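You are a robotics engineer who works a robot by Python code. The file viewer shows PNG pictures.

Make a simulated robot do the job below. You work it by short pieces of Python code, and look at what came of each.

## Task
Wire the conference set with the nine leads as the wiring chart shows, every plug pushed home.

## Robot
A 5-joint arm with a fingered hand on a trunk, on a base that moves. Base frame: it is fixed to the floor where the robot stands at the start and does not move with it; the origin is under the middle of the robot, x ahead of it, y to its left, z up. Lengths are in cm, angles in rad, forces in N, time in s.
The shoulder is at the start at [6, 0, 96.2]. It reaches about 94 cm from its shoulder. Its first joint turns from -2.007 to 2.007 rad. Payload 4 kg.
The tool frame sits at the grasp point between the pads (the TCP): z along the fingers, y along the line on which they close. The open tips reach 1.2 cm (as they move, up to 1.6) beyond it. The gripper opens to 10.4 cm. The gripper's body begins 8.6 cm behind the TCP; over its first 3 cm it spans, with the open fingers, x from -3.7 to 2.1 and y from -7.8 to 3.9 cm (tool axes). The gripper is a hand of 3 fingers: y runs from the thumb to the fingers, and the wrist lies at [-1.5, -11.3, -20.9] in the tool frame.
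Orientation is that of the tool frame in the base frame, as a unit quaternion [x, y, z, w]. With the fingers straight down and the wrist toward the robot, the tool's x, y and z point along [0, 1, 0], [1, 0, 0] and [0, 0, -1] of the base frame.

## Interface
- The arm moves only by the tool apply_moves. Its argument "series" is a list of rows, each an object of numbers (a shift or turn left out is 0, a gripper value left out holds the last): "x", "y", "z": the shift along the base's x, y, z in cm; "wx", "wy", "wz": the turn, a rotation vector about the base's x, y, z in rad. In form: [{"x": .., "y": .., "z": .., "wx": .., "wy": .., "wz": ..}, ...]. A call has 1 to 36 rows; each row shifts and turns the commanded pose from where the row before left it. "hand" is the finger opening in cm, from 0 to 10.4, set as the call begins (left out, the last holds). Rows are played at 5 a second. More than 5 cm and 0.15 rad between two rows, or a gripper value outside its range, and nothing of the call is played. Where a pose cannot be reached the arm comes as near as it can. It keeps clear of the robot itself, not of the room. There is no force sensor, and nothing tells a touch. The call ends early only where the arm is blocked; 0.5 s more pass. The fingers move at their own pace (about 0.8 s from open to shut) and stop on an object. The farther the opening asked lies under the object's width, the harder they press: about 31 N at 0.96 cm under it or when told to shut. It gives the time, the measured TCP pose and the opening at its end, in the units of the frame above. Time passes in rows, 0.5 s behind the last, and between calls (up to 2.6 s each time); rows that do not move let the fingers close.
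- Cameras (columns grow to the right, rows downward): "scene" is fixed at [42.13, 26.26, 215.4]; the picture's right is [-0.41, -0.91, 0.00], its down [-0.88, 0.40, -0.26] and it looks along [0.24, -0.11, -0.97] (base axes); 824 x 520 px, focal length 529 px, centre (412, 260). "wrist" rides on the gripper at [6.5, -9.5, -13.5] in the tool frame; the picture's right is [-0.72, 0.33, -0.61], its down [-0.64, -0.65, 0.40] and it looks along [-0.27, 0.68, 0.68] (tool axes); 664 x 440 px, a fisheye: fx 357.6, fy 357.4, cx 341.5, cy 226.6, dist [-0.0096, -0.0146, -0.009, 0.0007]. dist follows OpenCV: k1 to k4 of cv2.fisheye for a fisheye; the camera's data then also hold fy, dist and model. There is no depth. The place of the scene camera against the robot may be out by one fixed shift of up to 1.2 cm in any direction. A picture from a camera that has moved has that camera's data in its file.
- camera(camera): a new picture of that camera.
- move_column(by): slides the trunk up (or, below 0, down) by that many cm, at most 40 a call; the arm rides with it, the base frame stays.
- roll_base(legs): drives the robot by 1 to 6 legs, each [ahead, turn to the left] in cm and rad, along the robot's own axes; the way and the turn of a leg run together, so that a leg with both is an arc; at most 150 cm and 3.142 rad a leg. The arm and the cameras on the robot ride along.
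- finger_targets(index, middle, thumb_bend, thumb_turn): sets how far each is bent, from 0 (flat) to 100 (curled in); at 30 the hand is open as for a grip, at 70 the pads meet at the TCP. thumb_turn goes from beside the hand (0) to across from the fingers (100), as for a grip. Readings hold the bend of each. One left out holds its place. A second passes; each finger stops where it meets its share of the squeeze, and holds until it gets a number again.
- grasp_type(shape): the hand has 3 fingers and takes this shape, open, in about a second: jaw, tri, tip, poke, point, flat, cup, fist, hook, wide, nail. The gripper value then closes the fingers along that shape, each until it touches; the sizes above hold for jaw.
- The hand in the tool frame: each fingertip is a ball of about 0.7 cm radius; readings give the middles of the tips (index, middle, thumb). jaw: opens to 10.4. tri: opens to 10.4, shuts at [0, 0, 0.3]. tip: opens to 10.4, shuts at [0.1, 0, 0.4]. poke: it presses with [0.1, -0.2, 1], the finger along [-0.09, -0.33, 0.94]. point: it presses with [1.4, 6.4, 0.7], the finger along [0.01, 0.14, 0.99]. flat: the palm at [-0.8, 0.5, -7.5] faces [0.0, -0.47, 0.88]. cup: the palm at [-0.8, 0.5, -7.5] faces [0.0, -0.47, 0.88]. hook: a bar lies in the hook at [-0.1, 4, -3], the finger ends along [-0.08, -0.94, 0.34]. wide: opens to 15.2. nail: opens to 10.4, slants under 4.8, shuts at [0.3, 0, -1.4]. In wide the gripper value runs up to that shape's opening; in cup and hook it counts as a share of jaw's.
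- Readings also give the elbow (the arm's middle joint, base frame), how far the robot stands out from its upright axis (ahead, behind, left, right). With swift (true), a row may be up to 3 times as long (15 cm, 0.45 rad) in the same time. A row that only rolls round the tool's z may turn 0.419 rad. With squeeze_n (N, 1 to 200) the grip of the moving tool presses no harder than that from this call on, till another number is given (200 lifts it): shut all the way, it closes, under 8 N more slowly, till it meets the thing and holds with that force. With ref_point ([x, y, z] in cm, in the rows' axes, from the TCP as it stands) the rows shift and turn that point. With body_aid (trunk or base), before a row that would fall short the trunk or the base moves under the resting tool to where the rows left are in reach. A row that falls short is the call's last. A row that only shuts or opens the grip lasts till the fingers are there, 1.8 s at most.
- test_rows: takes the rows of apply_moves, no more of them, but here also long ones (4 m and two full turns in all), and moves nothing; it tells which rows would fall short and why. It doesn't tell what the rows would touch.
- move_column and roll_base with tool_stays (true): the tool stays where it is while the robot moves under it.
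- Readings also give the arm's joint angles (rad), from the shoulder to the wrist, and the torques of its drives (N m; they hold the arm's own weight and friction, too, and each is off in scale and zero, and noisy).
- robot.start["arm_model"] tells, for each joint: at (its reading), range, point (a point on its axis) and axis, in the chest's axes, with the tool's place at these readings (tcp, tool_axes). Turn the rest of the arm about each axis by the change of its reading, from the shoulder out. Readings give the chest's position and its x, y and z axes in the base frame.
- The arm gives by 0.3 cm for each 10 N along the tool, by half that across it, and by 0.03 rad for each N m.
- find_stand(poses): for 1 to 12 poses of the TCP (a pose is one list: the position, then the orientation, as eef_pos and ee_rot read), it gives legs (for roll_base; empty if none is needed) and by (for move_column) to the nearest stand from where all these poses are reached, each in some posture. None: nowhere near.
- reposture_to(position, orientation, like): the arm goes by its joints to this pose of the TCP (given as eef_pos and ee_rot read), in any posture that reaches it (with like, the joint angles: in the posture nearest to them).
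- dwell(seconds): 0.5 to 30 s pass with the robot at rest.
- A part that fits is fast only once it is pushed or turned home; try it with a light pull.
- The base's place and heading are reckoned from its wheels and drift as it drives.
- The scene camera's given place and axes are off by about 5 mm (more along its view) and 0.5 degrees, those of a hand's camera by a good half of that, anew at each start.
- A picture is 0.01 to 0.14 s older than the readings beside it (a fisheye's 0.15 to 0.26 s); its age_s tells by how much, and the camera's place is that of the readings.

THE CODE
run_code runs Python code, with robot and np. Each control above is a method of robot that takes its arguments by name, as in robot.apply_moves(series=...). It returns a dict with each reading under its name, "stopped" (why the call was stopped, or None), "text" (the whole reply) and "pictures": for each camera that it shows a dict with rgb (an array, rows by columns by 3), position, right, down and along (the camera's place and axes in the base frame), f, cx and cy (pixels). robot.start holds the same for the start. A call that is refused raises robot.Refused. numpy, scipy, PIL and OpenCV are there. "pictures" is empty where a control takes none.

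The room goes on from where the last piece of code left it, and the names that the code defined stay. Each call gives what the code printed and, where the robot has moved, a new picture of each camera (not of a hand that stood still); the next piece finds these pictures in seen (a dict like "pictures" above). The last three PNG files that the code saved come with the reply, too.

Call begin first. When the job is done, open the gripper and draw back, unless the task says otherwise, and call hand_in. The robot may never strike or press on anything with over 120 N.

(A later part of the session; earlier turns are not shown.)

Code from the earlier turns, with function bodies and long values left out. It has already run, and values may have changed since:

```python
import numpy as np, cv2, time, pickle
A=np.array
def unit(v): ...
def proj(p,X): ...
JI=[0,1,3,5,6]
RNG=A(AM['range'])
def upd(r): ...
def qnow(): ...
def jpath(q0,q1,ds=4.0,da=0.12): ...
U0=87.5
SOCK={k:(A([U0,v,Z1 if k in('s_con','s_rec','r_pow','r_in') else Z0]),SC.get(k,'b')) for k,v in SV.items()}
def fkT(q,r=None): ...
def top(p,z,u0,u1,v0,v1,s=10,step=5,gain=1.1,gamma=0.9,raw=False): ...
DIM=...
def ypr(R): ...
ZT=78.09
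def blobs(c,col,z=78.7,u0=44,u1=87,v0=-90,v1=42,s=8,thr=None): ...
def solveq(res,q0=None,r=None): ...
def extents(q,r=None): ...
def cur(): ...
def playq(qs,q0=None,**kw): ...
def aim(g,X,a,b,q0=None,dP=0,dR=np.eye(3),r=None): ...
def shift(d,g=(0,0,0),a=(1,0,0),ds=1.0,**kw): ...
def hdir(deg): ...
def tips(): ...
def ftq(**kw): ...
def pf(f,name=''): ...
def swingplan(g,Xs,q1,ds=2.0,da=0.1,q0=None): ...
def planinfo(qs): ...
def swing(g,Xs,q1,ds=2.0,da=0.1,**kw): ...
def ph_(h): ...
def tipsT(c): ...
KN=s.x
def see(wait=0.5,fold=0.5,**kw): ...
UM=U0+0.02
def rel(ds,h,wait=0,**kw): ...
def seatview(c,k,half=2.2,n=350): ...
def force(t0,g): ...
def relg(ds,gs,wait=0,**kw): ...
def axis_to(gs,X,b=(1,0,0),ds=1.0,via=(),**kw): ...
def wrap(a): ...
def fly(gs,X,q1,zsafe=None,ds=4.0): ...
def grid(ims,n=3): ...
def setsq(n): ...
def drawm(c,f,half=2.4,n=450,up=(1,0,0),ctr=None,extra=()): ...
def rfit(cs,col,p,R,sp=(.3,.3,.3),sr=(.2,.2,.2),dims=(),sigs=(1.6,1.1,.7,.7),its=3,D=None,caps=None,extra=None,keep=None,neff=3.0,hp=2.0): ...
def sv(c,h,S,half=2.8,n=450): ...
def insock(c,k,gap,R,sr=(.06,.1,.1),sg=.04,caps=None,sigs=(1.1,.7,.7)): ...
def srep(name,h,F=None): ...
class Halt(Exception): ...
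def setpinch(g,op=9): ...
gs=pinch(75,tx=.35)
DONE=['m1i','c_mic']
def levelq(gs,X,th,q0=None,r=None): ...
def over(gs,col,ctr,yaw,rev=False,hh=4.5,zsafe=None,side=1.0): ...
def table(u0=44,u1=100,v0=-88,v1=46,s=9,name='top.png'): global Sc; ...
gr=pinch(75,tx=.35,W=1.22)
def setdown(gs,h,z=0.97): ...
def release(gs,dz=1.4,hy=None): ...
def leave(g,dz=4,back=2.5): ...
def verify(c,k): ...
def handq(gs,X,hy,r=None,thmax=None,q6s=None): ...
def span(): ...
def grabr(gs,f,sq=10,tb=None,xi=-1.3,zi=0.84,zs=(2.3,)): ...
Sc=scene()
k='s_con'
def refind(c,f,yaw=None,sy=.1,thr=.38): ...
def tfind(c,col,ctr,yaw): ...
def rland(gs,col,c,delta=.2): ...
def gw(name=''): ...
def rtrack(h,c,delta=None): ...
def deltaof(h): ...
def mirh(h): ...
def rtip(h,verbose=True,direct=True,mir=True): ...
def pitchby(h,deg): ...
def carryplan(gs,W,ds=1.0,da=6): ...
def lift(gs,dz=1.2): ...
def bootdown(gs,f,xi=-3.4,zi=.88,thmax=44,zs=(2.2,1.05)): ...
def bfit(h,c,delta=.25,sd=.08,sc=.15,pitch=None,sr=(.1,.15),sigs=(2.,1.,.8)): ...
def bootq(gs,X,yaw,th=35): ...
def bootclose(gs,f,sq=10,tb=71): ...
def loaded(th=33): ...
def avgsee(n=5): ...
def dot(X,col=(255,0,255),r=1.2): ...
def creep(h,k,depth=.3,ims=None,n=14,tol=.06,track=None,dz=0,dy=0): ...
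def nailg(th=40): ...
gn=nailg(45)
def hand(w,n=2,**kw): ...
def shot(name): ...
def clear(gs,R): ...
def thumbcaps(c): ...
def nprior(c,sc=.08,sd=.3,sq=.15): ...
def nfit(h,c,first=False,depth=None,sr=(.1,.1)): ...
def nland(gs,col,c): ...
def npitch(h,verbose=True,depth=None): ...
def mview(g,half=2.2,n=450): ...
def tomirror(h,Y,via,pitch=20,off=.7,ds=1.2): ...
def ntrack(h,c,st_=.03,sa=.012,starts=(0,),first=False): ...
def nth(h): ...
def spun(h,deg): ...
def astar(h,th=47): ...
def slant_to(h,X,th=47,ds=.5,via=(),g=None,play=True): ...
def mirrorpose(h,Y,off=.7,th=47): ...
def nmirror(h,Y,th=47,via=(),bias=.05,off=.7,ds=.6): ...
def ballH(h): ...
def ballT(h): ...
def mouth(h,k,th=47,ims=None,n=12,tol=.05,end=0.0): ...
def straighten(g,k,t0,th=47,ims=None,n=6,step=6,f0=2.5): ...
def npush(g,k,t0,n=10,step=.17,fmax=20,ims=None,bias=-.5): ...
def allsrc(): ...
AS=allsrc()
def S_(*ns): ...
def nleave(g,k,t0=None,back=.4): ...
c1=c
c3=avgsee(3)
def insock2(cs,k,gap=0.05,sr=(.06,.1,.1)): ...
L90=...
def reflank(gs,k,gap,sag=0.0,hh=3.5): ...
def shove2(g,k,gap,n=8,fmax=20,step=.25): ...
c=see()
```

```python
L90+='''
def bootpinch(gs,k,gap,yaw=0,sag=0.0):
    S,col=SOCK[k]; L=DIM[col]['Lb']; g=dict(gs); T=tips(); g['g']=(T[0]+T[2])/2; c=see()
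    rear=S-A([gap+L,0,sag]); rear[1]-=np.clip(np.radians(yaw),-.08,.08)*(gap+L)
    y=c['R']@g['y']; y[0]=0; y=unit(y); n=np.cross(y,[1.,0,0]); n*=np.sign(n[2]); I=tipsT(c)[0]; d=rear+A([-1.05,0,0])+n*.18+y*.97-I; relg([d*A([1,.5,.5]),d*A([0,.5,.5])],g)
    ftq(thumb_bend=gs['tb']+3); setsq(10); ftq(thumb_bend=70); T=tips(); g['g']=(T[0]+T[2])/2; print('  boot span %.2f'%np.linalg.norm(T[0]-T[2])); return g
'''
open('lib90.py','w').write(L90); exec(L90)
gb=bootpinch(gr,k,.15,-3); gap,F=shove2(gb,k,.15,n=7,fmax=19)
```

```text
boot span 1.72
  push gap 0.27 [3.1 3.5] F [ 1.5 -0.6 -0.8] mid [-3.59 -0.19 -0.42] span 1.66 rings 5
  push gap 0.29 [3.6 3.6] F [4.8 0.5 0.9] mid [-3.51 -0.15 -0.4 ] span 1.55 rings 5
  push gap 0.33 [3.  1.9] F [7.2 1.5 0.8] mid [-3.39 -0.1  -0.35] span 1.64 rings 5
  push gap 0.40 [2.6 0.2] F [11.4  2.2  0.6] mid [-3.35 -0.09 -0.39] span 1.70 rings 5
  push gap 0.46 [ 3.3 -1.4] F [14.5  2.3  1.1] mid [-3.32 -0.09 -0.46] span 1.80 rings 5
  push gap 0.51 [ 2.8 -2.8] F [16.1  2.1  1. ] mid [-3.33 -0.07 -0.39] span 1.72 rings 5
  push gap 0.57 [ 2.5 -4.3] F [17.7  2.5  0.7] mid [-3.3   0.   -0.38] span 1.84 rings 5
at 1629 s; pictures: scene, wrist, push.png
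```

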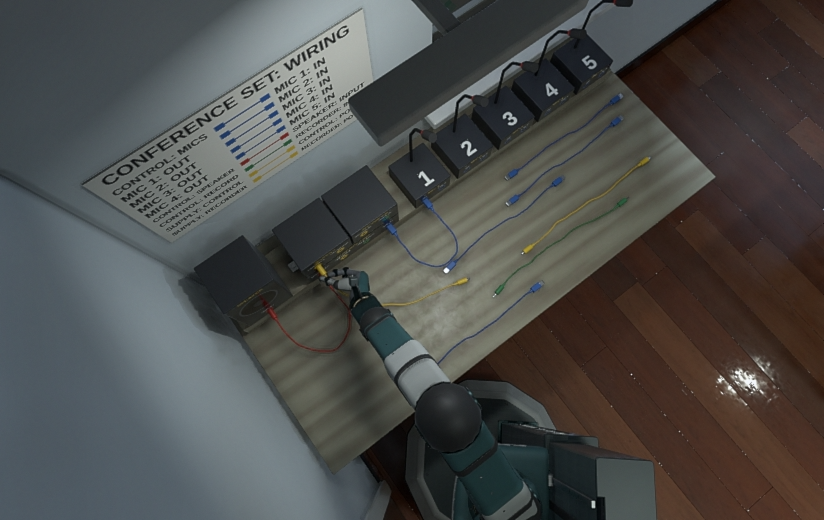

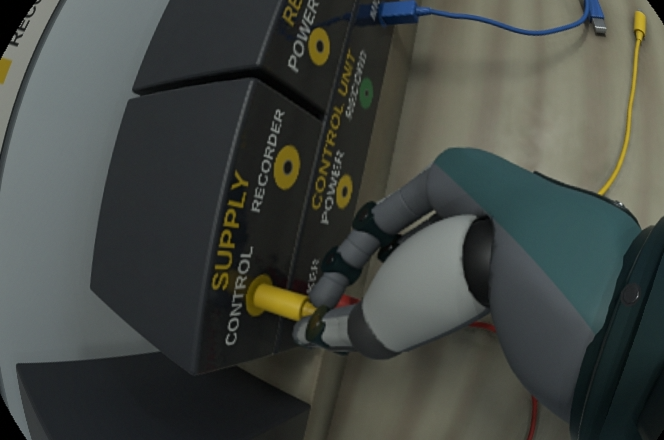

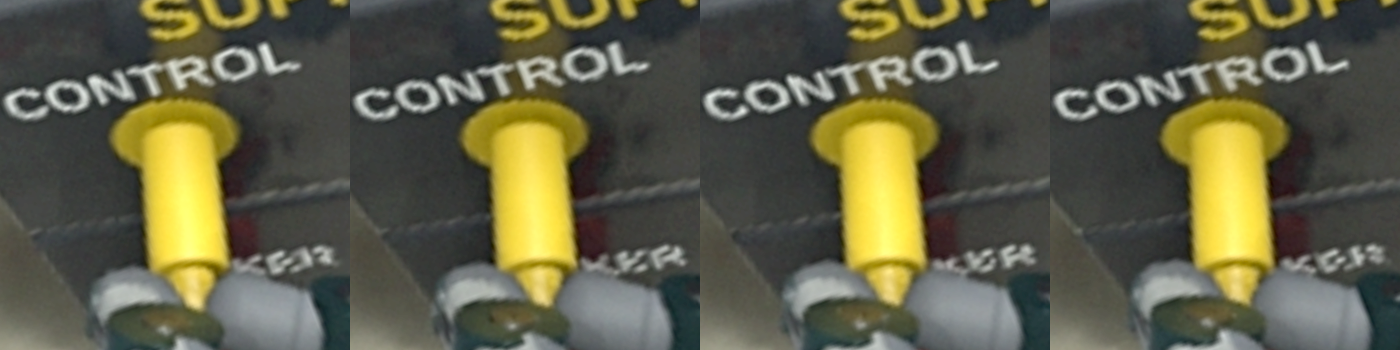

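```python
cp=see(); c=leave(gb,dz=4,back=2.0); ca=avgsee(3); print(ca['position'])
P,R=cur(); q1,e=aim(gn['g'],A([80.,24.5,96.]),gn['d'],[1,0,0],qnow()); print(e,planinfo(swingplan(gn['g'],[A([80.,24.5,96.])],q1)))
swing(gn['g'],[A([80.,24.5,96.])],q1); c4=avgsee(3); print(c4['position'],len(c4['rings']))
AS['insock2']=None
insock2([c4],k); insock2([ca,c4],k); insock2([c4],'c_spk')
grid([seatview(c3,k,2.4,450),seatview(c4,k,2.4,450),seatview(ca,k,2.4,450)],3).save('home.png')
```

```text
[ 74.359  10.83  110.196]
0.0005720081798243903 rows 6 zmin 91.8 umax 83.5 vmax 29.4
[ 76.     19.776 111.2  ] 4
s_con gap -0.060 [ 0.6  3.6 -0. ] [ 0.06 -0.03  0.01] cost 0.33 [0.019 0.008 0.022 0.    0.013 0.005]
s_con gap 0.055 [-0.1  0.5  0. ] [-0.05 -0.02  0.08] cost 0.37 [0.01  0.005 0.014 0.    0.008 0.004]
c_spk gap -0.034 [-0.3  3.3  0. ] [ 0.03 -0.    0.01] cost 0.14 [0.029 0.015 0.028 0.    0.029 0.009]
at 1636 s; pictures: scene, wrist, home.png
```

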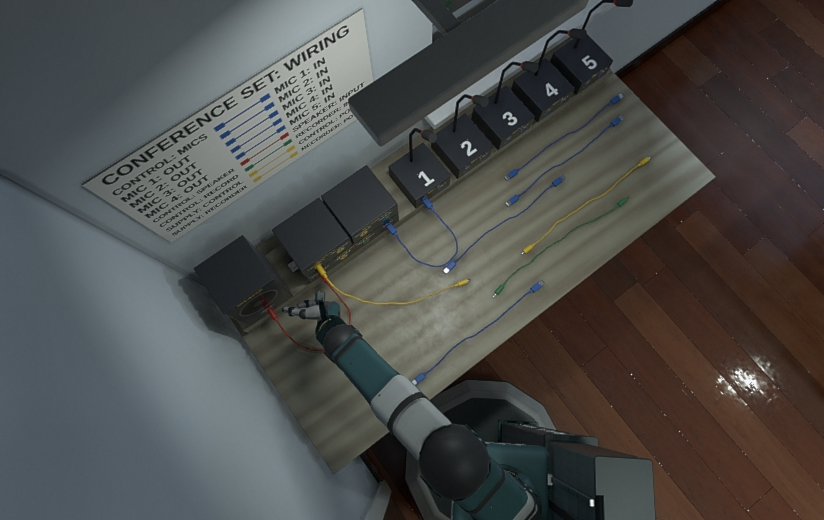

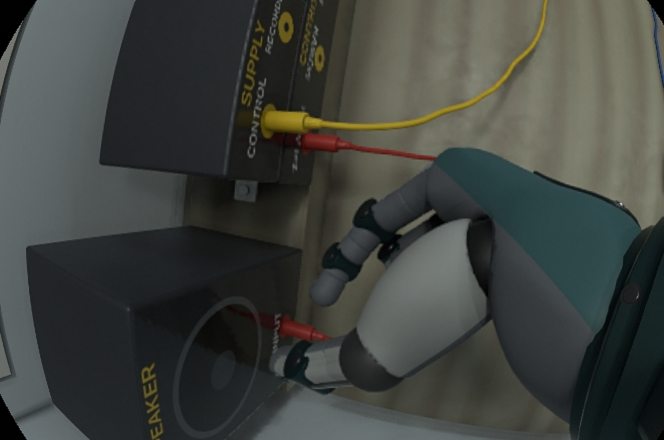

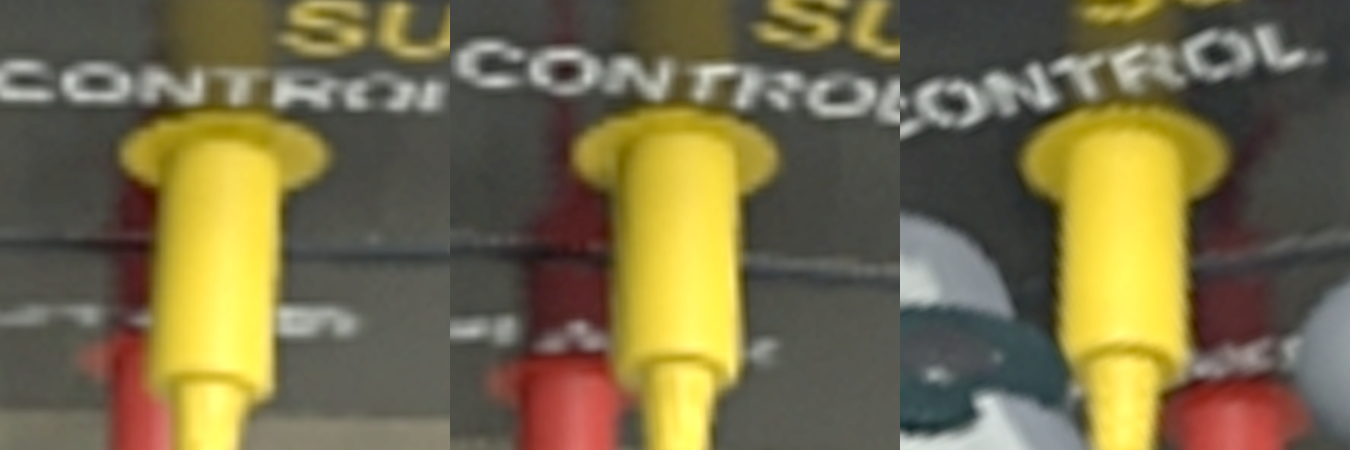

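```python
L90+='''
def insock2(cs,k,gap=0.05,sr=(.06,.1,.1),show=True):
    S,col=SOCK[k]; D=DIM[col]; p=S-A([gap,0,0]); hw=(D['ht'] if col=='b' else D['rp'])
    def keep(c,box):
        x0,y0,w,h=box; yy,xx=np.mgrid[y0:y0+h,x0:x0+w]; a=proj(c,S+A([-.5,0,hw*.9])); t=proj(c,S+A([-.5,.3,hw*.9]))-a; n=unit(A([t[1],-t[0]]))
        n=n*np.sign((proj(c,S+A([-2,0,0]))-a)@n); return (xx-a[0])*n[0]+(yy-a[1])*n[1]>0
    def ex(p_,R_):
        X=p_+R_[:,0]*(U0-p_[0])/R_[0,0]; return (X-S)[1:]/.03
    h=rfit(cs,col,p,np.eye(3),sr=sr,sigs=(1.1,.7,.7),extra=ex,keep=keep); h['gap']=(U0-h['p'][0])/h['R'][0,0]
    if show: print(k,'gap %.3f'%h['gap'],np.round(ypr(h['R']),1),np.round(h['p']-S,2),'cost %.2f'%h['med'])
    return h
'''
open('lib90.py','w').write(L90); exec(L90)
DONE.append('s_con'); print(DONE)
table(46,96,-50,42,s=12); print(blobs(Sc,'y',u0=55,u1=80,v0=-35,v1=5)); print(blobs(Sc,'b',u0=55,u1=80,v0=-20,v1=5)); print(blobs(Sc,'g',u0=50,u1=80,v0=-30,v1=5))
print(RNG[JI])
```

```text
['m1i', 'c_mic', 'spk', 'c_spk', 's_con']
[(array([ 65.063, -11.092]), np.float64(74.85081295242318), 2.28125), (array([ 61.748, -30.744]), np.float64(90.4250240747447), 2.546875)]
[(array([ 70.545, -11.78 ]), np.float64(100.30615893111363), 2.953125)]
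[(array([ 65.043, -11.141]), np.float64(74.80536099958293), 1.671875), (array([ 57.842, -17.83 ]), np.float64(101.38562106555243), 2.453125)]
[[-1.955  1.955]
 [-0.314  2.705]
 [ 0.035  2.566]
 [-2.007  2.007]
 [-3.002  3.002]]
at 1636 s; pictures: top.png
```

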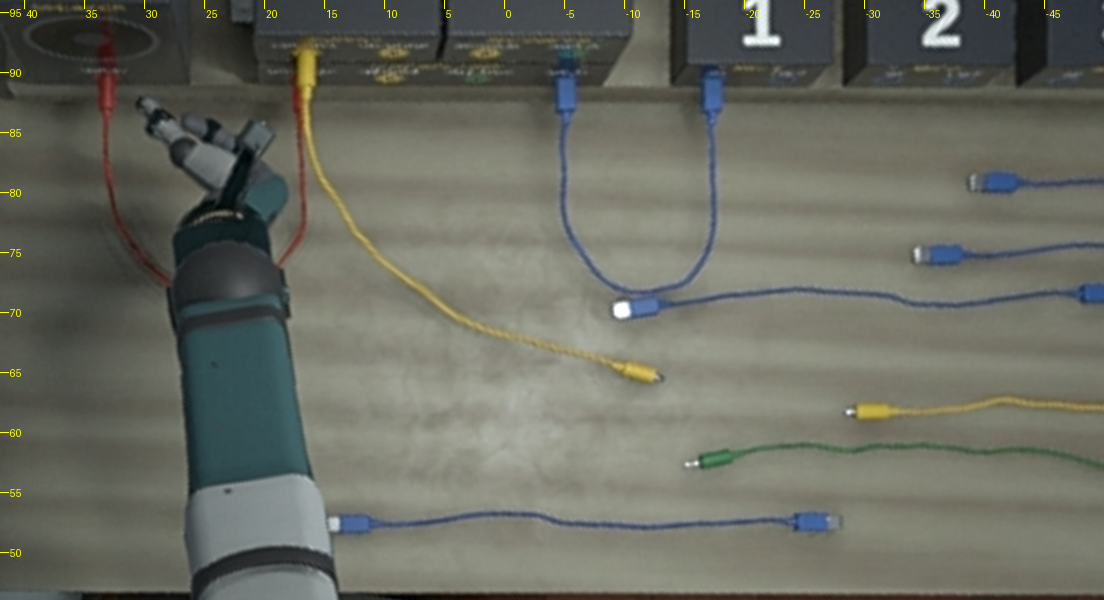

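```python
L91='''
def turnplan(gs,W,ds=1.0,da=6,wp=10,wy=4,d=None):
    """W: (u,v,z,yaw) waypoints of the grip point; the plug's pitch and the tilt of the pinch share what the arm lacks"""
    q=qnow(); P,R=cur(); Pf,Rf=fkT(q); g=gs['g']; X0=P+R@g; dP=X0-(Pf+Rf@g); y=R@gs['y']; yaw0=wrap(np.degrees(np.arctan2(y[1],y[0]))+90); d=R.T@hdir(yaw0) if d is None else d; qs=[]
    a=A([*X0[:2],X0[2]-ZT,yaw0]); info=[]
    for b in W:
        b=A(b,float); n=int(max(1,np.ceil(np.linalg.norm(b[:3]-a[:3])/ds),np.ceil(abs(b[3]-a[3])/da)))
        for k in range(1,n+1):
            x=a+(b-a)*k/n; z=x[2]; qn=q
            for _ in range(2):
                X=np.r_[x[:2],ZT+z]; qn,e=solveq(lambda _x,P,Q:np.r_[30*(P+dP+Q@g-X),300*((Q@d)@hdir(x[3]-90)),wp*(Q@d)[2],wy*(Q@gs['y'])[2]],qn)
                Pn,Rn=fkT(qn); z=max(x[2],clear(gs,Rn)+.08)
            if np.linalg.norm(Pn+dP+Rn@g-X)>.08 or (Rn@d)@hdir(x[3])<.8: raise Halt('turn %s %s'%(x,qn))
            qs+=jpath(q,qn,3.0,0.13); q=qn
        a=b; info.append((np.round(b,1).tolist(),'pitch %.0f tilt %.0f z %.2f'%(np.degrees(np.arcsin((Rn@d)[2])),np.degrees(np.arcsin((Rn@gs['y'])[2])),z)))
    print(info,planinfo(qs)); return qs
'''
open('lib91.py','w').write(L91); exec(L91)
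relg([[-3,0,1],[-3,0,1],[-3,-1,0]],gn); setpinch(gr,10)
f=over(gr,'y',(65.06,-11.09),-105,zsafe=96)
drawm(f['c'],f).save('fit.png')
```

```text
over: q [1.39  0.76  1.612 1.18  2.908] lean -6.4 mismatch 0.0
 front [ 64.59  -12.582  78.702] ypr [-105.    -0.1    0. ] n 1546 cost 0.26 sd [0.006 0.008 0.002] [0.  0.2 0.3]
at 1645 s; pictures: scene, wrist, fit.png
```

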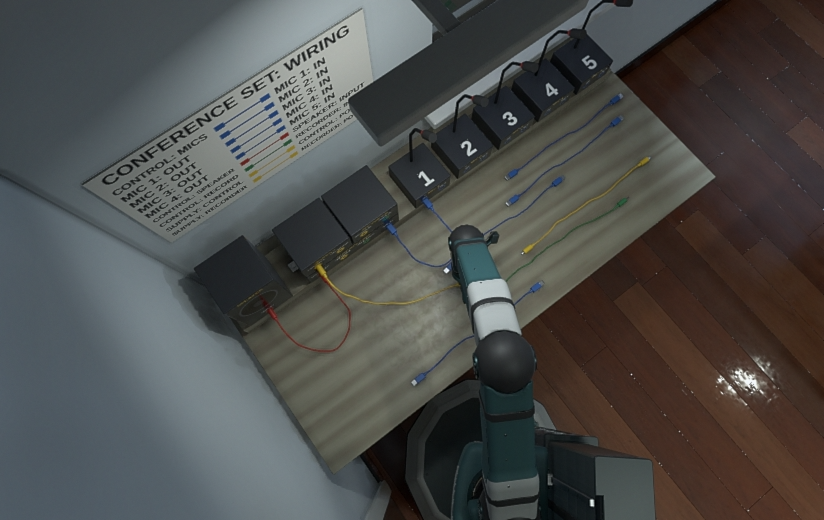

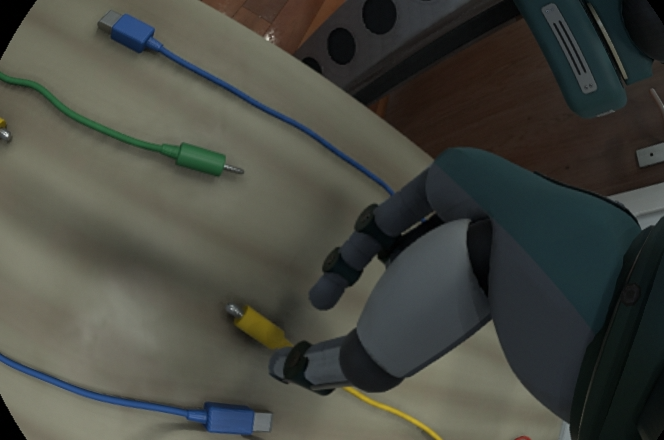

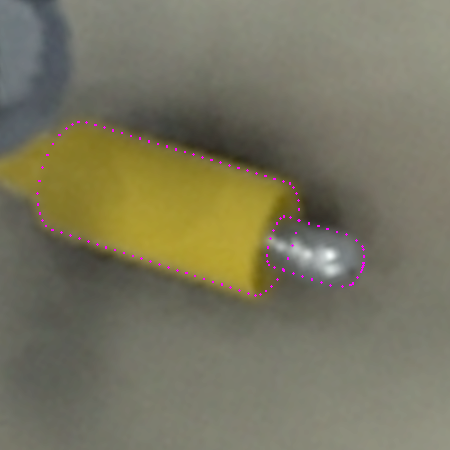

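```python
h=grabr(gr,f,xi=-1.4,zi=.88); c=lift(gr,.6)
qs=turnplan(gr,[(66,-6,1.5,-85),(69,0,1.5,-45),(73,4,1.5,15),(75.5,6.5,1.3,85)])
```

```text
down: yaw -105.2 mismatch 0.0 lean -6.4 I,T [[-1.48, -1.5, 0.41], [-1.38, 2.09, 0.59]] cost 0.29
  index height 0.98 F [ 0.2 -0.3 -0.3] [ 0.43 -0.43 -0.38]
  index height 0.85 F [ 0.1 -0.2 -0.2] [ 0.43 -0.43 -0.38]
  closed: heights [1.05 0.63] span 2.29 F [-0.8 -0.4 -4.1]
  held: tip [ 2.683 -1.954 -0.341] axis [ 0.975 -0.191 -0.117] theta -12.9 side 21.3 ypr [-98.8   4.2  -0.3] cost 0.41 I,M,T [[-1.42, -1.14, 0.06], [-2.27, -2.06, 5.44], [-1.54, 1.12, -0.34]]
lifted width 0.8 bend [75.0, 100.0, 69.0, 100.0] [ 0.64 -0.3  -0.36] [ 0.15 -2.41  0.57] span 2.36
[([66.0, -6.0, 1.5, -85.0], 'pitch -2 tilt -9 z 1.50'), ([69.0, 0.0, 1.5, -45.0], 'pitch -1 tilt -20 z 1.53'), ([73.0, 4.0, 1.5, 15.0], 'pitch 2 tilt -25 z 1.77'), ([75.5, 6.5, 1.3, 85.0], 'pitch 4 tilt 2 z 1.30')] rows 35 zmin 77.1 umax 83.5 vmax 15.9
at 1656 s; pictures: scene, wrist
```

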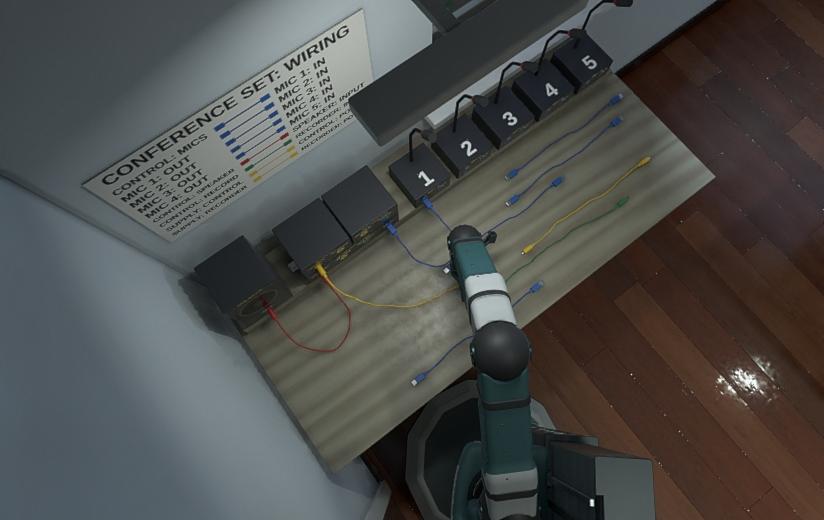

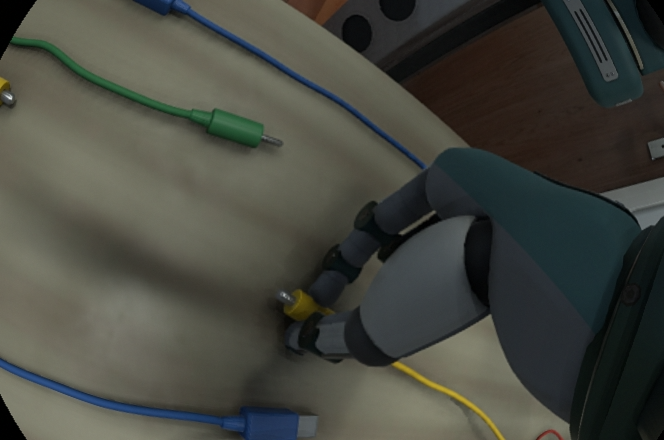

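```python
playq(qs[:18]); c=see(); gw('half'); 
if span()<1.8: raise Halt('lost')
playq(qs[18:]); c=see(); gw('end'); table(56,96,-25,35,s=14)
```

```text
half width 0.8 bend [75.0, 100.0, 69.0, 99.0] [ 0.56 -0.25 -0.38] [ 0.15 -2.41  0.57] span 2.40
end width 0.79 bend [75.0, 100.0, 69.0, 99.0] [ 0.56 -0.25 -0.38] [ 0.36 -2.43  0.5 ] span 2.36
at 1665 s; pictures: scene, wrist, top.png
```

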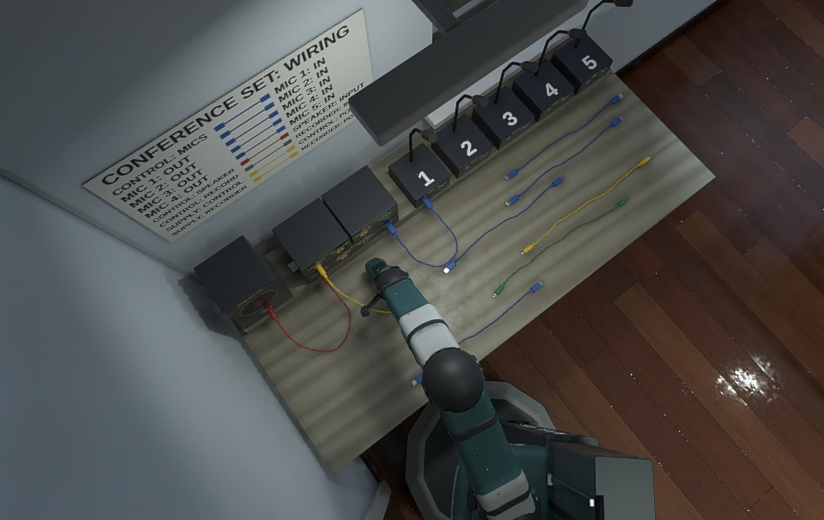

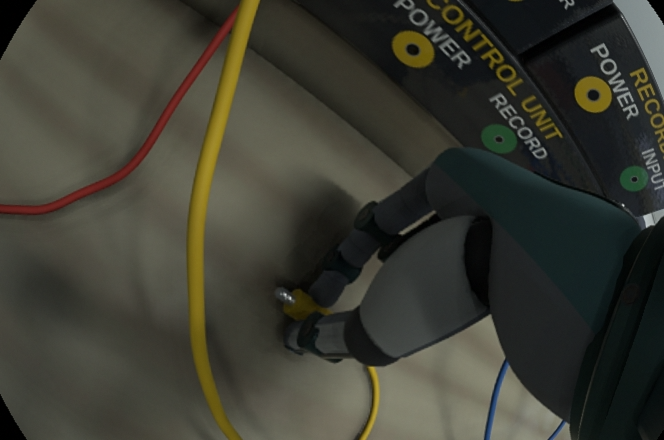

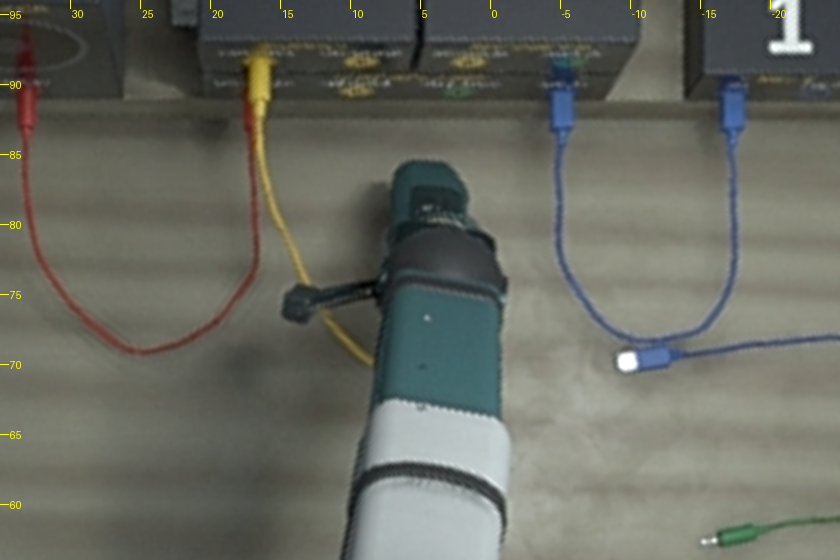

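```python
playq(turnplan(gr,[(75.5,6,1.2,65)])); print(setdown(gr,h,.95)); release(gr); c=see(); shift([0,0,2.5],g=gr['g'],a=gr['y']); c=see()
def near(c,col,u,v,r=6):
    B=blobs(c,col,u0=u-r,u1=u+r,v0=v-r,v1=v+r); print([(np.round(b[0],1).tolist(),round(float(b[1])),round(b[2],1)) for b in B]); return B
B=near(c,'y',75.5,5); top(c,ZT+.6,62,88,-8,20,s=25).save('top.png')
```

```text
[([75.5, 6.0, 1.2, 65.0], 'pitch 5 tilt -9 z 1.20')] rows 4 zmin 77.2 umax 83.7 vmax 15.6
[-0.518 -0.609 -0.668]
[]
at 1674 s; pictures: scene, wrist, top.png
```

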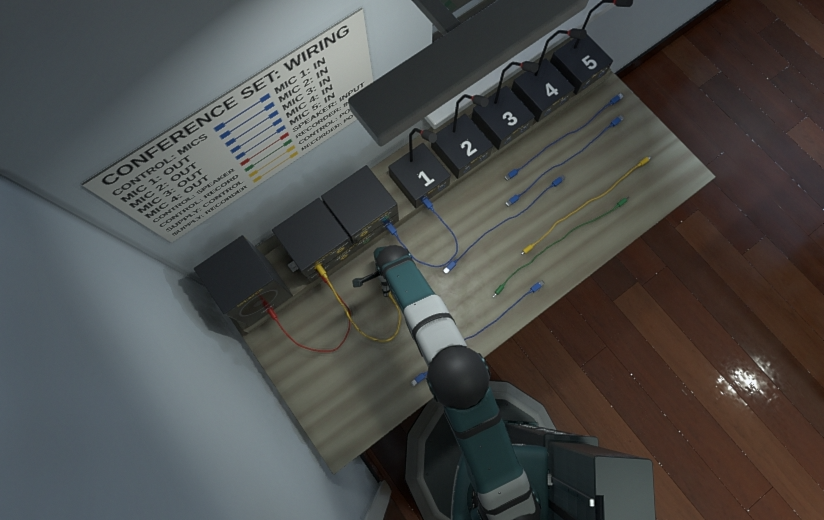

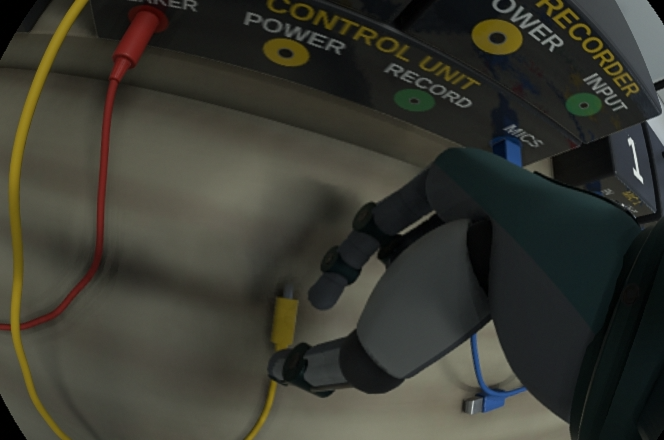

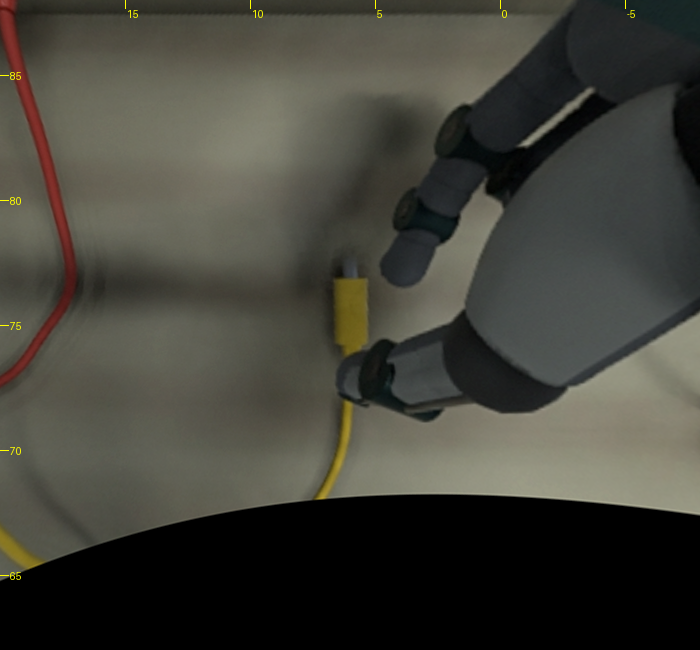

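```python
f=tfind(c,'y',(75.5,6),0); pf(f)
for th in (25,30,35,40,45,50,55):
    q,e=levelq(gn,A([75.5,6,ZT+.9]),th); P,R=fkT(q); y=R@gn['y']
    print(th,'e %.2f'%e,'yaw %.1f'%(np.degrees(np.arctan2(y[1],y[0]))+90),'clear %.2f'%clear(gn,R),[round(r-(R@(p-gn['g']))[2],2) for p,r in ((A([.33,1.1,-1.4]),.92),(A([.25,-1.25,-1.5]),.92),(A([.3,2.6,-1.9]),.95),(A([.2,-3.0,-2.0]),1.1),(KN,.97))],q[JI])
print(KN)
```

```text
front [76.866  5.997 78.7  ] ypr [ 0.7 -0.  -0. ] n 1450 cost 0.11 sd [0.008 0.009 0.002] [0.  0.2 0.4]
25 e 0.00 yaw 48.6 clear 0.94 [np.float64(0.94), np.float64(0.88), np.float64(0.53), np.float64(0.63), np.float64(0.1)] [ 1.08   0.739  2.109 -0.469  0.659]
30 e 0.00 yaw 44.2 clear 0.94 [np.float64(0.94), np.float64(0.89), np.float64(0.55), np.float64(0.66), np.float64(0.24)] [ 1.082  0.755  2.134 -0.554  0.765]
35 e 0.00 yaw 40.5 clear 0.94 [np.float64(0.94), np.float64(0.9), np.float64(0.57), np.float64(0.7), np.float64(0.38)] [ 1.083  0.776  2.156 -0.648  0.861]
40 e 0.00 yaw 37.3 clear 0.94 [np.float64(0.94), np.float64(0.91), np.float64(0.6), np.float64(0.74), np.float64(0.53)] [ 1.083  0.802  2.175 -0.748  0.949]
45 e 0.00 yaw 34.6 clear 0.93 [np.float64(0.93), np.float64(0.92), np.float64(0.63), np.float64(0.78), np.float64(0.69)] [ 1.083  0.834  2.188 -0.851  1.029]
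50 e 0.00 yaw 32.3 clear 0.93 [np.float64(0.93), np.float64(0.93), np.float64(0.66), np.float64(0.83), np.float64(0.84)] [ 1.082  0.871  2.196 -0.957  1.103]
55 e 0.00 yaw 30.4 clear 1.00 [np.float64(0.93), np.float64(0.94), np.float64(0.7), np.float64(0.87), np.float64(1.0)] [ 1.082  0.913  2.198 -1.064  1.172]
[-0.726  2.384 -2.876]
at 1674 s; pictures: none, as the robot has not moved
```

```python
L91+='''
def nover(col,ctr,yaw,op=2.4,thmax=48,hh=4.5,zsafe=None):
    X=np.r_[A(ctr,float)[:2],ZT+hh]; q1,e,th,y2=handq(gn,X,yaw,thmax=thmax); print('nover: q',q1[JI],'lean %.1f mismatch %.1f'%(th,wrap(y2-yaw)))
    if e>0.05: raise Halt('no pick pose')
    P,R=cur()
    if (P+R@gn['g'])[2]<ZT+4: shift([0,0,ZT+5-(P+R@gn['g'])[2]],g=gn['g'],a=gn['y'])
    setsq(200); upd(robot.grasp_type(shape='nail')); hand(op,3)
    fly(gn,X,q1,zsafe); c=see(); f=tfind(c,col,ctr,yaw); pf(f); return f
def ndown(f,xi=-1.5,thmax=48,zs=(2.4,1.35),zmin=.78):
    """come down round a round plug till the nails stand on the table"""
    for z in zs:
        X=f['p']+f['R'][:,0]*xi; X[2]=ZT+z; q1,e,th,y2=handq(gn,X,f['yaw'],thmax=thmax)
        if e>.05 or np.abs(q1-qnow()).max()>.6: raise Halt('grab pose %s'%q1)
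        T=tips(); gm=(T[0]+T[2])/2; swing(gm,[X],q1,ds=1 if z>1.5 else .5); c=see(); f=refind(c,f,sy=.05)
    t0=tq(); T=tipsT(c)[[0,2]]; X=f['p']+f['R'][:,0]*xi; d=X-T.mean(0); d[2]=0
    print('down: yaw %.1f mismatch %.1f lean %.1f'%(f['yaw'],wrap(y2-f['yaw']),th),'I,T',np.round((T-f['p'])@f['R'],2).tolist(),'cost %.2f'%f['med'])
    if f['med']>.7 or np.linalg.norm(d)>.6: drawm(c,f).save('halt.png'); raise Halt('down')
    for j in range(4):
        hz=tipsT(c)[[0,2],2]-ZT; d[2]=-np.clip(hz.min()-.9,.08,.45); shift(d,g=gn['g'],a=gn['y'],ds=.25); d[:]=0; c=see(); F=force(t0,gn['g']); hz=tipsT(c)[[0,2],2]-ZT
        print('  heights',np.round(hz,2),'F',np.round(F,1))
        if F[2]<-1.5 or hz.min()<zmin: break
    f=refind(c,f,sy=.05); f['t0']=t0; return f
def nclose(f,sq=5):
    hand(0,7,squeeze_n=sq); c=see(); gw('closed'); g=refind(c,f,sy=.3); y=c['R']@gn['y']; yw=np.degrees(np.arctan2(y[1],y[0]))+90
    print('  plug yaw %.1f hand %.1f'%(g['yaw'],yw),'I,T',np.round((tipsT(c)[[0,2]]-g['p'])@g['R'],2).tolist(),'cost %.2f'%g['med'],'F',np.round(force(f['t0'],gn['g']),1)); return g
'''
open('lib91.py','w').write(L91); exec(L91)
f=nover('y',(75.56,6),0.7,op=3.2); f=ndown(f,xi=-1.35); g=nclose(f); drawm(g['c'],g).save('fit.png')
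```

```text
nover: q [ 1.082  0.743  2.237 -0.845  1.074] lean 48.0 mismatch 32.5
   silhouette only [-0.08 -0.15 -0.  ] mask cost 2.9
   silhouette only [-0.06 -0.15 -0.  ] mask cost 6.7
 front [76.948  6.211 78.7  ] ypr [18.7  0.   0. ] n 1804 cost 1.00 sd [0.026 0.017 0.003] [0.  0.2 0.5]
down: yaw -0.4 mismatch 33.5 lean 48.0 I,T [[0.09, -1.91, 0.72], [-2.64, 1.95, 0.72]] cost 0.33
  heights [0.92 0.91] F [-0.  -0.1 -0.2]
  heights [0.85 0.83] F [-0.2 -0.3 -0.1]
  heights [0.78 0.91] F [ 0.1 -0.3 -0.6]
closed width 0.76 bend [74.0, 100.0, 50.0, 100.0] [ 0.41  1.01 -1.29] [ 0.19 -1.42 -1.4 ] span 2.44
  plug yaw 28.9 hand 33.3 I,T [[-1.14, -1.07, 0.27], [-1.55, 1.33, 0.18]] cost 0.44 F [ 0.  -0.4 -0.7]
at 1691 s; pictures: scene, wrist, fit.png
```

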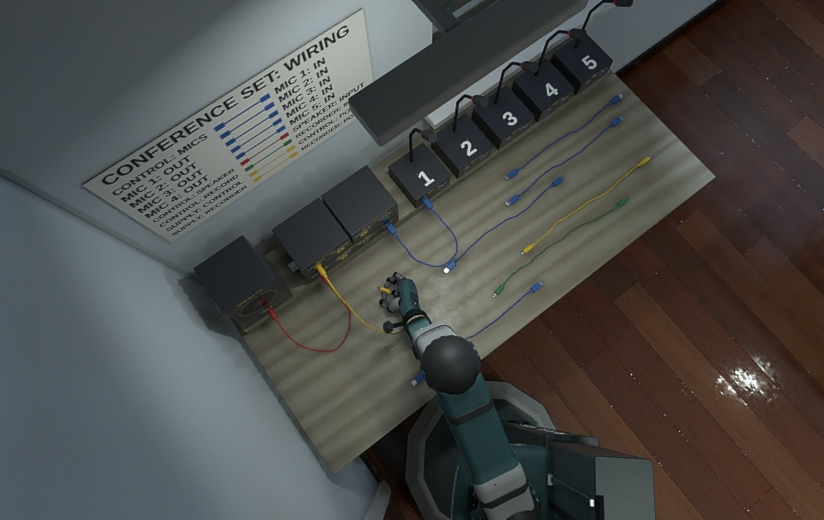

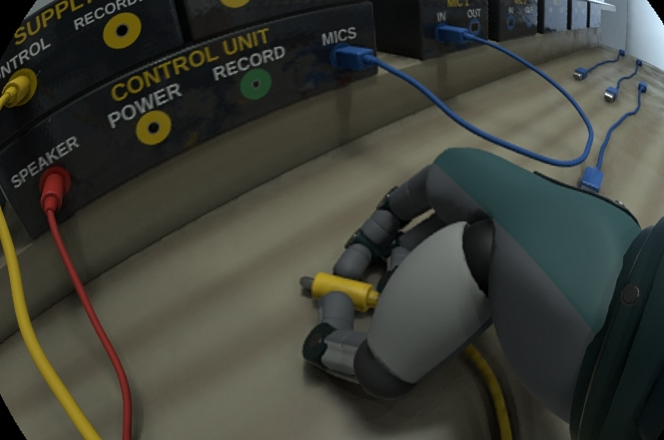

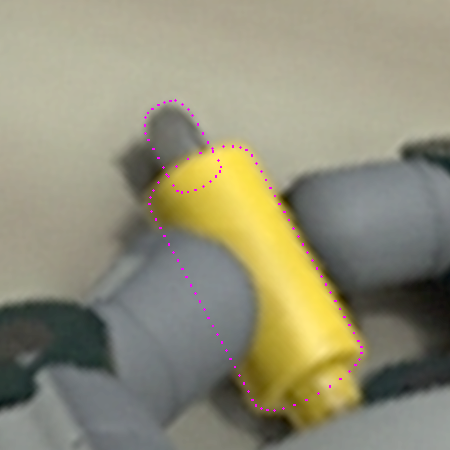

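```python
hand(0,4,squeeze_n=10); gw('10'); shift([0,0,.6],g=gn['g'],a=gn['y'],ds=.3); hand(0,5,squeeze_n=22); gw('22'); shift([0,0,1.4],g=gn['g'],a=gn['y'],ds=.5); c=see(); gw('up')
h=nland(gn,'y',c); h=npitch(h); ph_(h); print('theta',nth(h)); drawm(c,h).save('fit.png')
```

```text
10 width 0.5 bend [75.0, 100.0, 50.0, 100.0] [ 0.46  0.89 -1.16] [ 0.19 -1.42 -1.4 ] span 2.34
22 width 0.37 bend [74.0, 100.0, 50.0, 100.0] [ 0.33  0.77 -1.19] [ 0.19 -1.42 -1.4 ] span 2.20
up width 0.36 bend [75.0, 100.0, 50.0, 100.0] [ 0.34  0.82 -1.29] [ 0.36 -1.43 -1.52] span 2.26
  held: tip [ 1.891 -0.352  0.219] axis [0.726 0.004 0.688] theta 43.6 side 36.8 ypr [32.9  4.5  0. ] cost 0.46 I,M,T [[-1.21, -1.18, 0.03], [-5.18, -0.16, 2.54], [-1.36, 1.07, 0.21]]
   tip end -0.011 contrast 49 view angle 70
   tip end -0.007 contrast 50 view angle 70
   tip end -0.008 contrast 50 view angle 70
  held: tip [ 1.881 -0.331  0.249] axis [ 0.729 -0.001  0.684] theta 43.1 side 37.0 ypr [33.2  4.8 -0. ] cost 0.47 I,M,T [[-1.23, -1.15, 0.07], [-5.18, -0.11, 2.6], [-1.37, 1.1, 0.25]]
theta 43.174653313267996
at 1695 s; pictures: scene, wrist, fit.png
```

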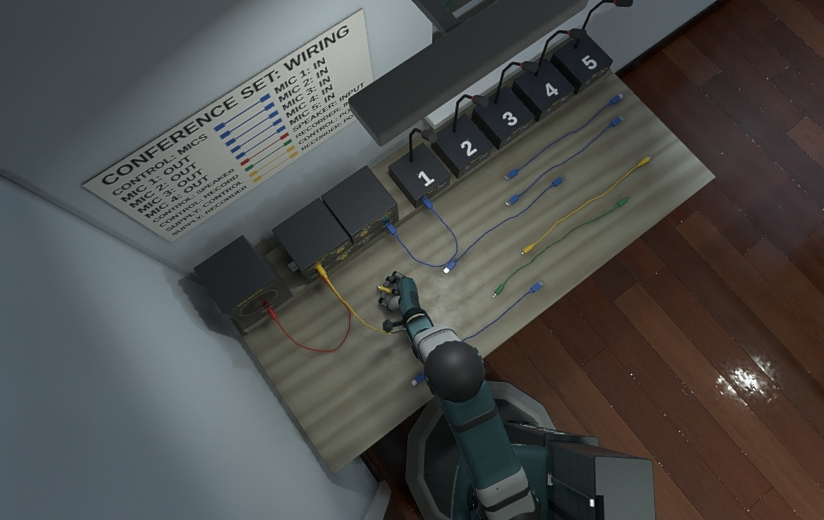

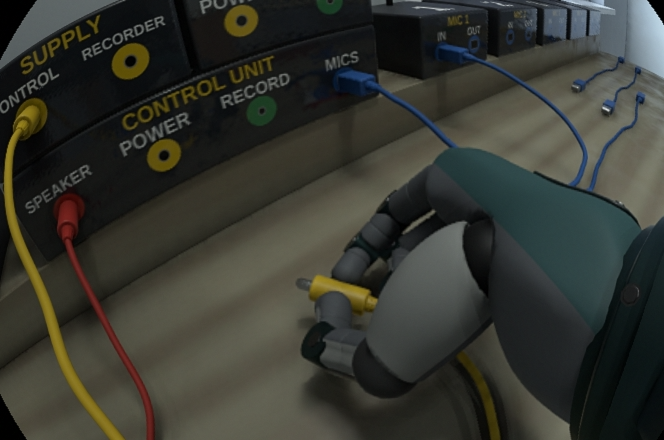

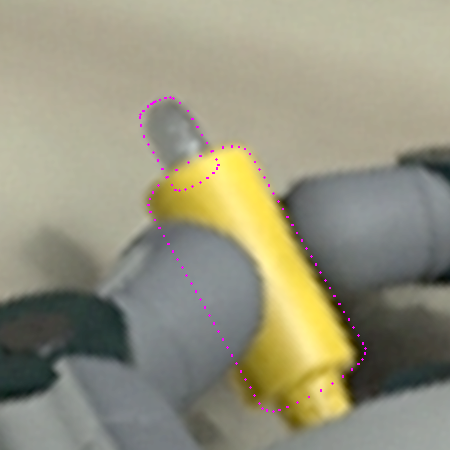

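```python
k='c_pow'; h=nmirror(h,[UM,6.4,85.3],th=44,via=[[80,6,84]]); grid([mview(h),drawm(h['c'],h)],2).save('fit.png')
```

```text
tip [86.8    6.679 82.224] rows 18 zmin 78.1 umax 85.5 vmax 13.3
 width 0.35 bend [75.0, 100.0, 50.0, 100.0] [ 0.4   0.8  -1.31] [ 0.36 -1.39 -1.36] span 2.19
   theta 39.1 cost 0.37
   mirror e 0.34 contrast 28 text 9 at z 85.09 [ 4  7 14 21 24 26 27 27 28 29 28 25 19 10  2 -2 -2 -2 -2 -2 -2]
   mirror e 0.01 contrast 28 text 4 at z 85.10 [20 23 25 27 27 28 29 28 26 21 13  4 -2 -3 -2 -2 -2 -2 -2 -2 -2]
  held: tip [ 1.849 -0.184  0.493] axis [ 0.774 -0.002  0.633] theta 39.2 side 37.0 ypr [-3.2  3.4 40.6] cost 0.35 I,M,T [[-1.31, -0.98, 0.48], [-5.12, 0.04, 3.22], [-1.37, 1.21, 0.49]]
delta 0.48 theta 39.3 rings 4
at 1701 s; pictures: scene, wrist, fit.png
```

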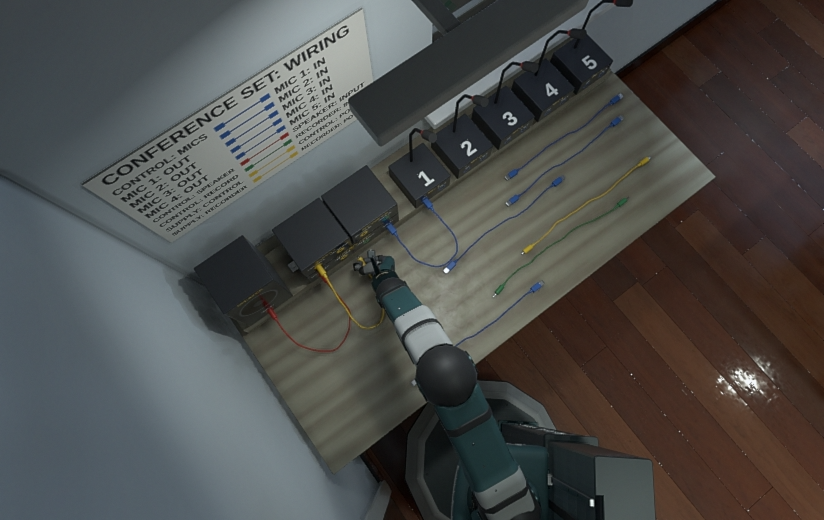

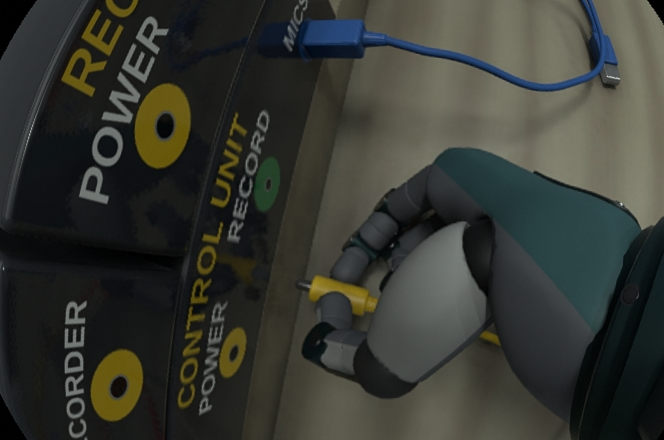

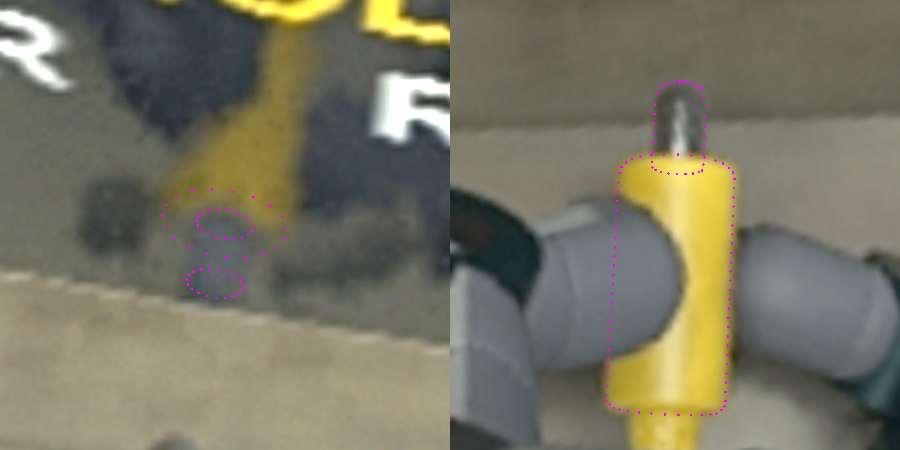

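```python
rel([[-.5,0,0],[-.5,0,.3]],h); ims=[]; g,t0=mouth(h,k,th=45,ims=ims); grid(ims[-8:],4).save('push.png')
```

```text
ball-S [-0.86 -0.07  0.12] shift [ 0.   -0.01  0.04] th 35.1 w 0.35 F [ 0.  0. -0.] cost 0.44 rings 5
  ball-S [-0.48 -0.05  0.02] shift [-0.01 -0.02  0.07] th 33.5 w 0.35 F [-0.8  0.1  0.7] cost 0.46 rings 5
  ball-S [-0.35 -0.05  0.06] shift [-0.01 -0.01  0.05] th 32.6 w 0.35 F [-0.6  0.1  0.6] cost 0.49 rings 5
  ball-S [-0.35 -0.   -0.03] shift [-0.01  0.05 -0.07] th 34.7 w 0.37 F [-0.3  0.3  0.4] cost 0.39 rings 5
  ball-S [-0.29  0.05  0.09] shift [-0.01  0.02  0.07] th 31.7 w 0.37 F [-0.4 -0.1  0.4] cost 0.36 rings 5
  ball-S [-0.25 -0.    0.11] shift [-0.02 -0.02  0.09] th 30.1 w 0.35 F [-0.4 -0.6 -0. ] cost 0.43 rings 5
  ball-S [-0.16  0.01  0.02] shift [-0.03 -0.01  0.01] th 31.6 w 0.35 F [ 1.4 -0.6  0.2] cost 0.39 rings 5
  ball-S [-0.1   0.    0.11] shift [-0.04 -0.04  0.1 ] th 29.2 w 0.35 F [ 1.8 -0.8  0.2] cost 0.43 rings 5
  ball-S [-0.04 -0.    0.08] shift [-0.05 -0.02  0.07] th 30.1 w 0.35 F [ 3.4 -1.2  0.5] cost 0.41 rings 5
  resistance
at 1715 s; pictures: scene, wrist, push.png
```

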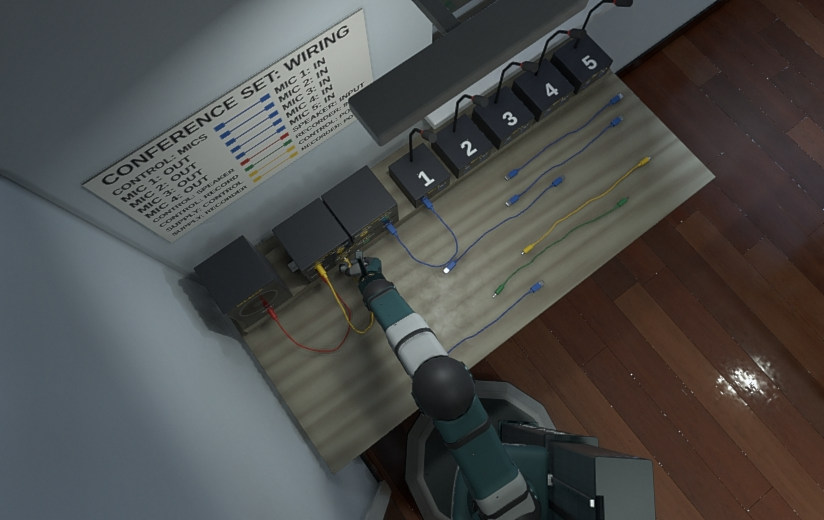

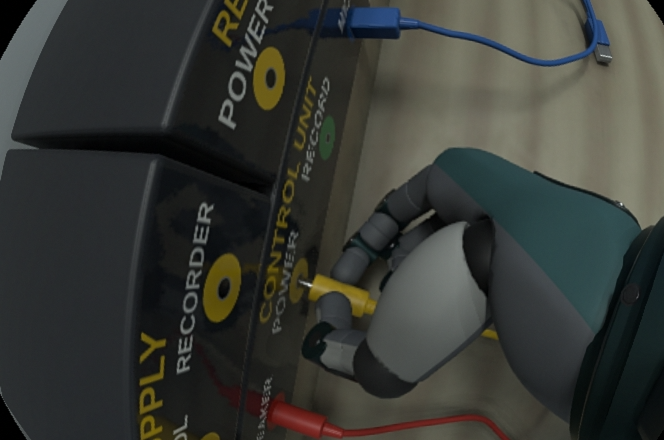

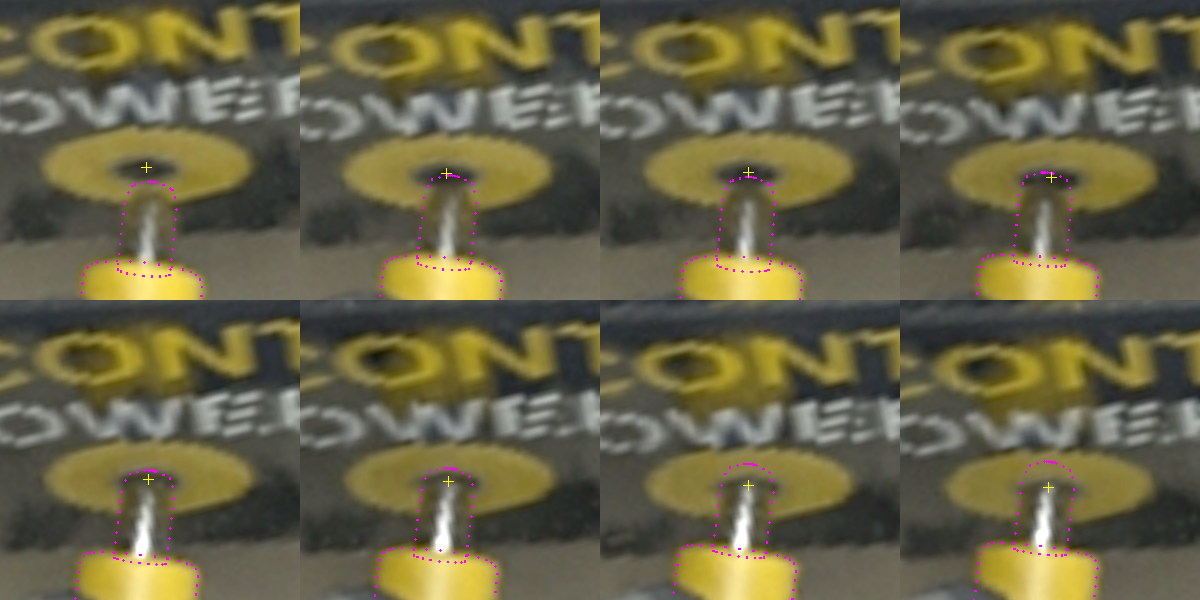

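```python
print(np.round(ypr(g['R']),1)); hand(0,3,squeeze_n=13); gw('13'); c=see(); g=ntrack(g,c,st_=.05); print(np.round(ballT(g)-SOCK[k][0],2),np.round(ypr(g['R']),1),np.round(force(t0,ballH(g)),1))
ims=[]; g=straighten(g,k,t0,ims=ims,step=5); grid(ims[-8:],4).save('push.png')
```

```text
[-8.7 12.1 43.7]
13 width 0.36 bend [75.0, 100.0, 50.0, 100.0] [ 0.31  0.77 -1.28] [ 0.31 -1.39 -1.41] span 2.16
[-0.03 -0.    0.09] [-8.5 12.4 43.7] [ 2.9 -0.8  0.4]
  ball-S [-0.05 -0.01  0.14] ypr [-7.3 12.1] th 31.1 w 0.37 F [ 1.2 -1.  -0.4] cost 0.50 rings 5
  ball-S [-0.1  -0.04  0.27] ypr [-5.5 12.4] th 32.1 w 0.38 F [-0.2 -0.4  0.5] cost 0.48 rings 5
  off the mouth?
at 1719 s; pictures: scene, wrist, push.png
```

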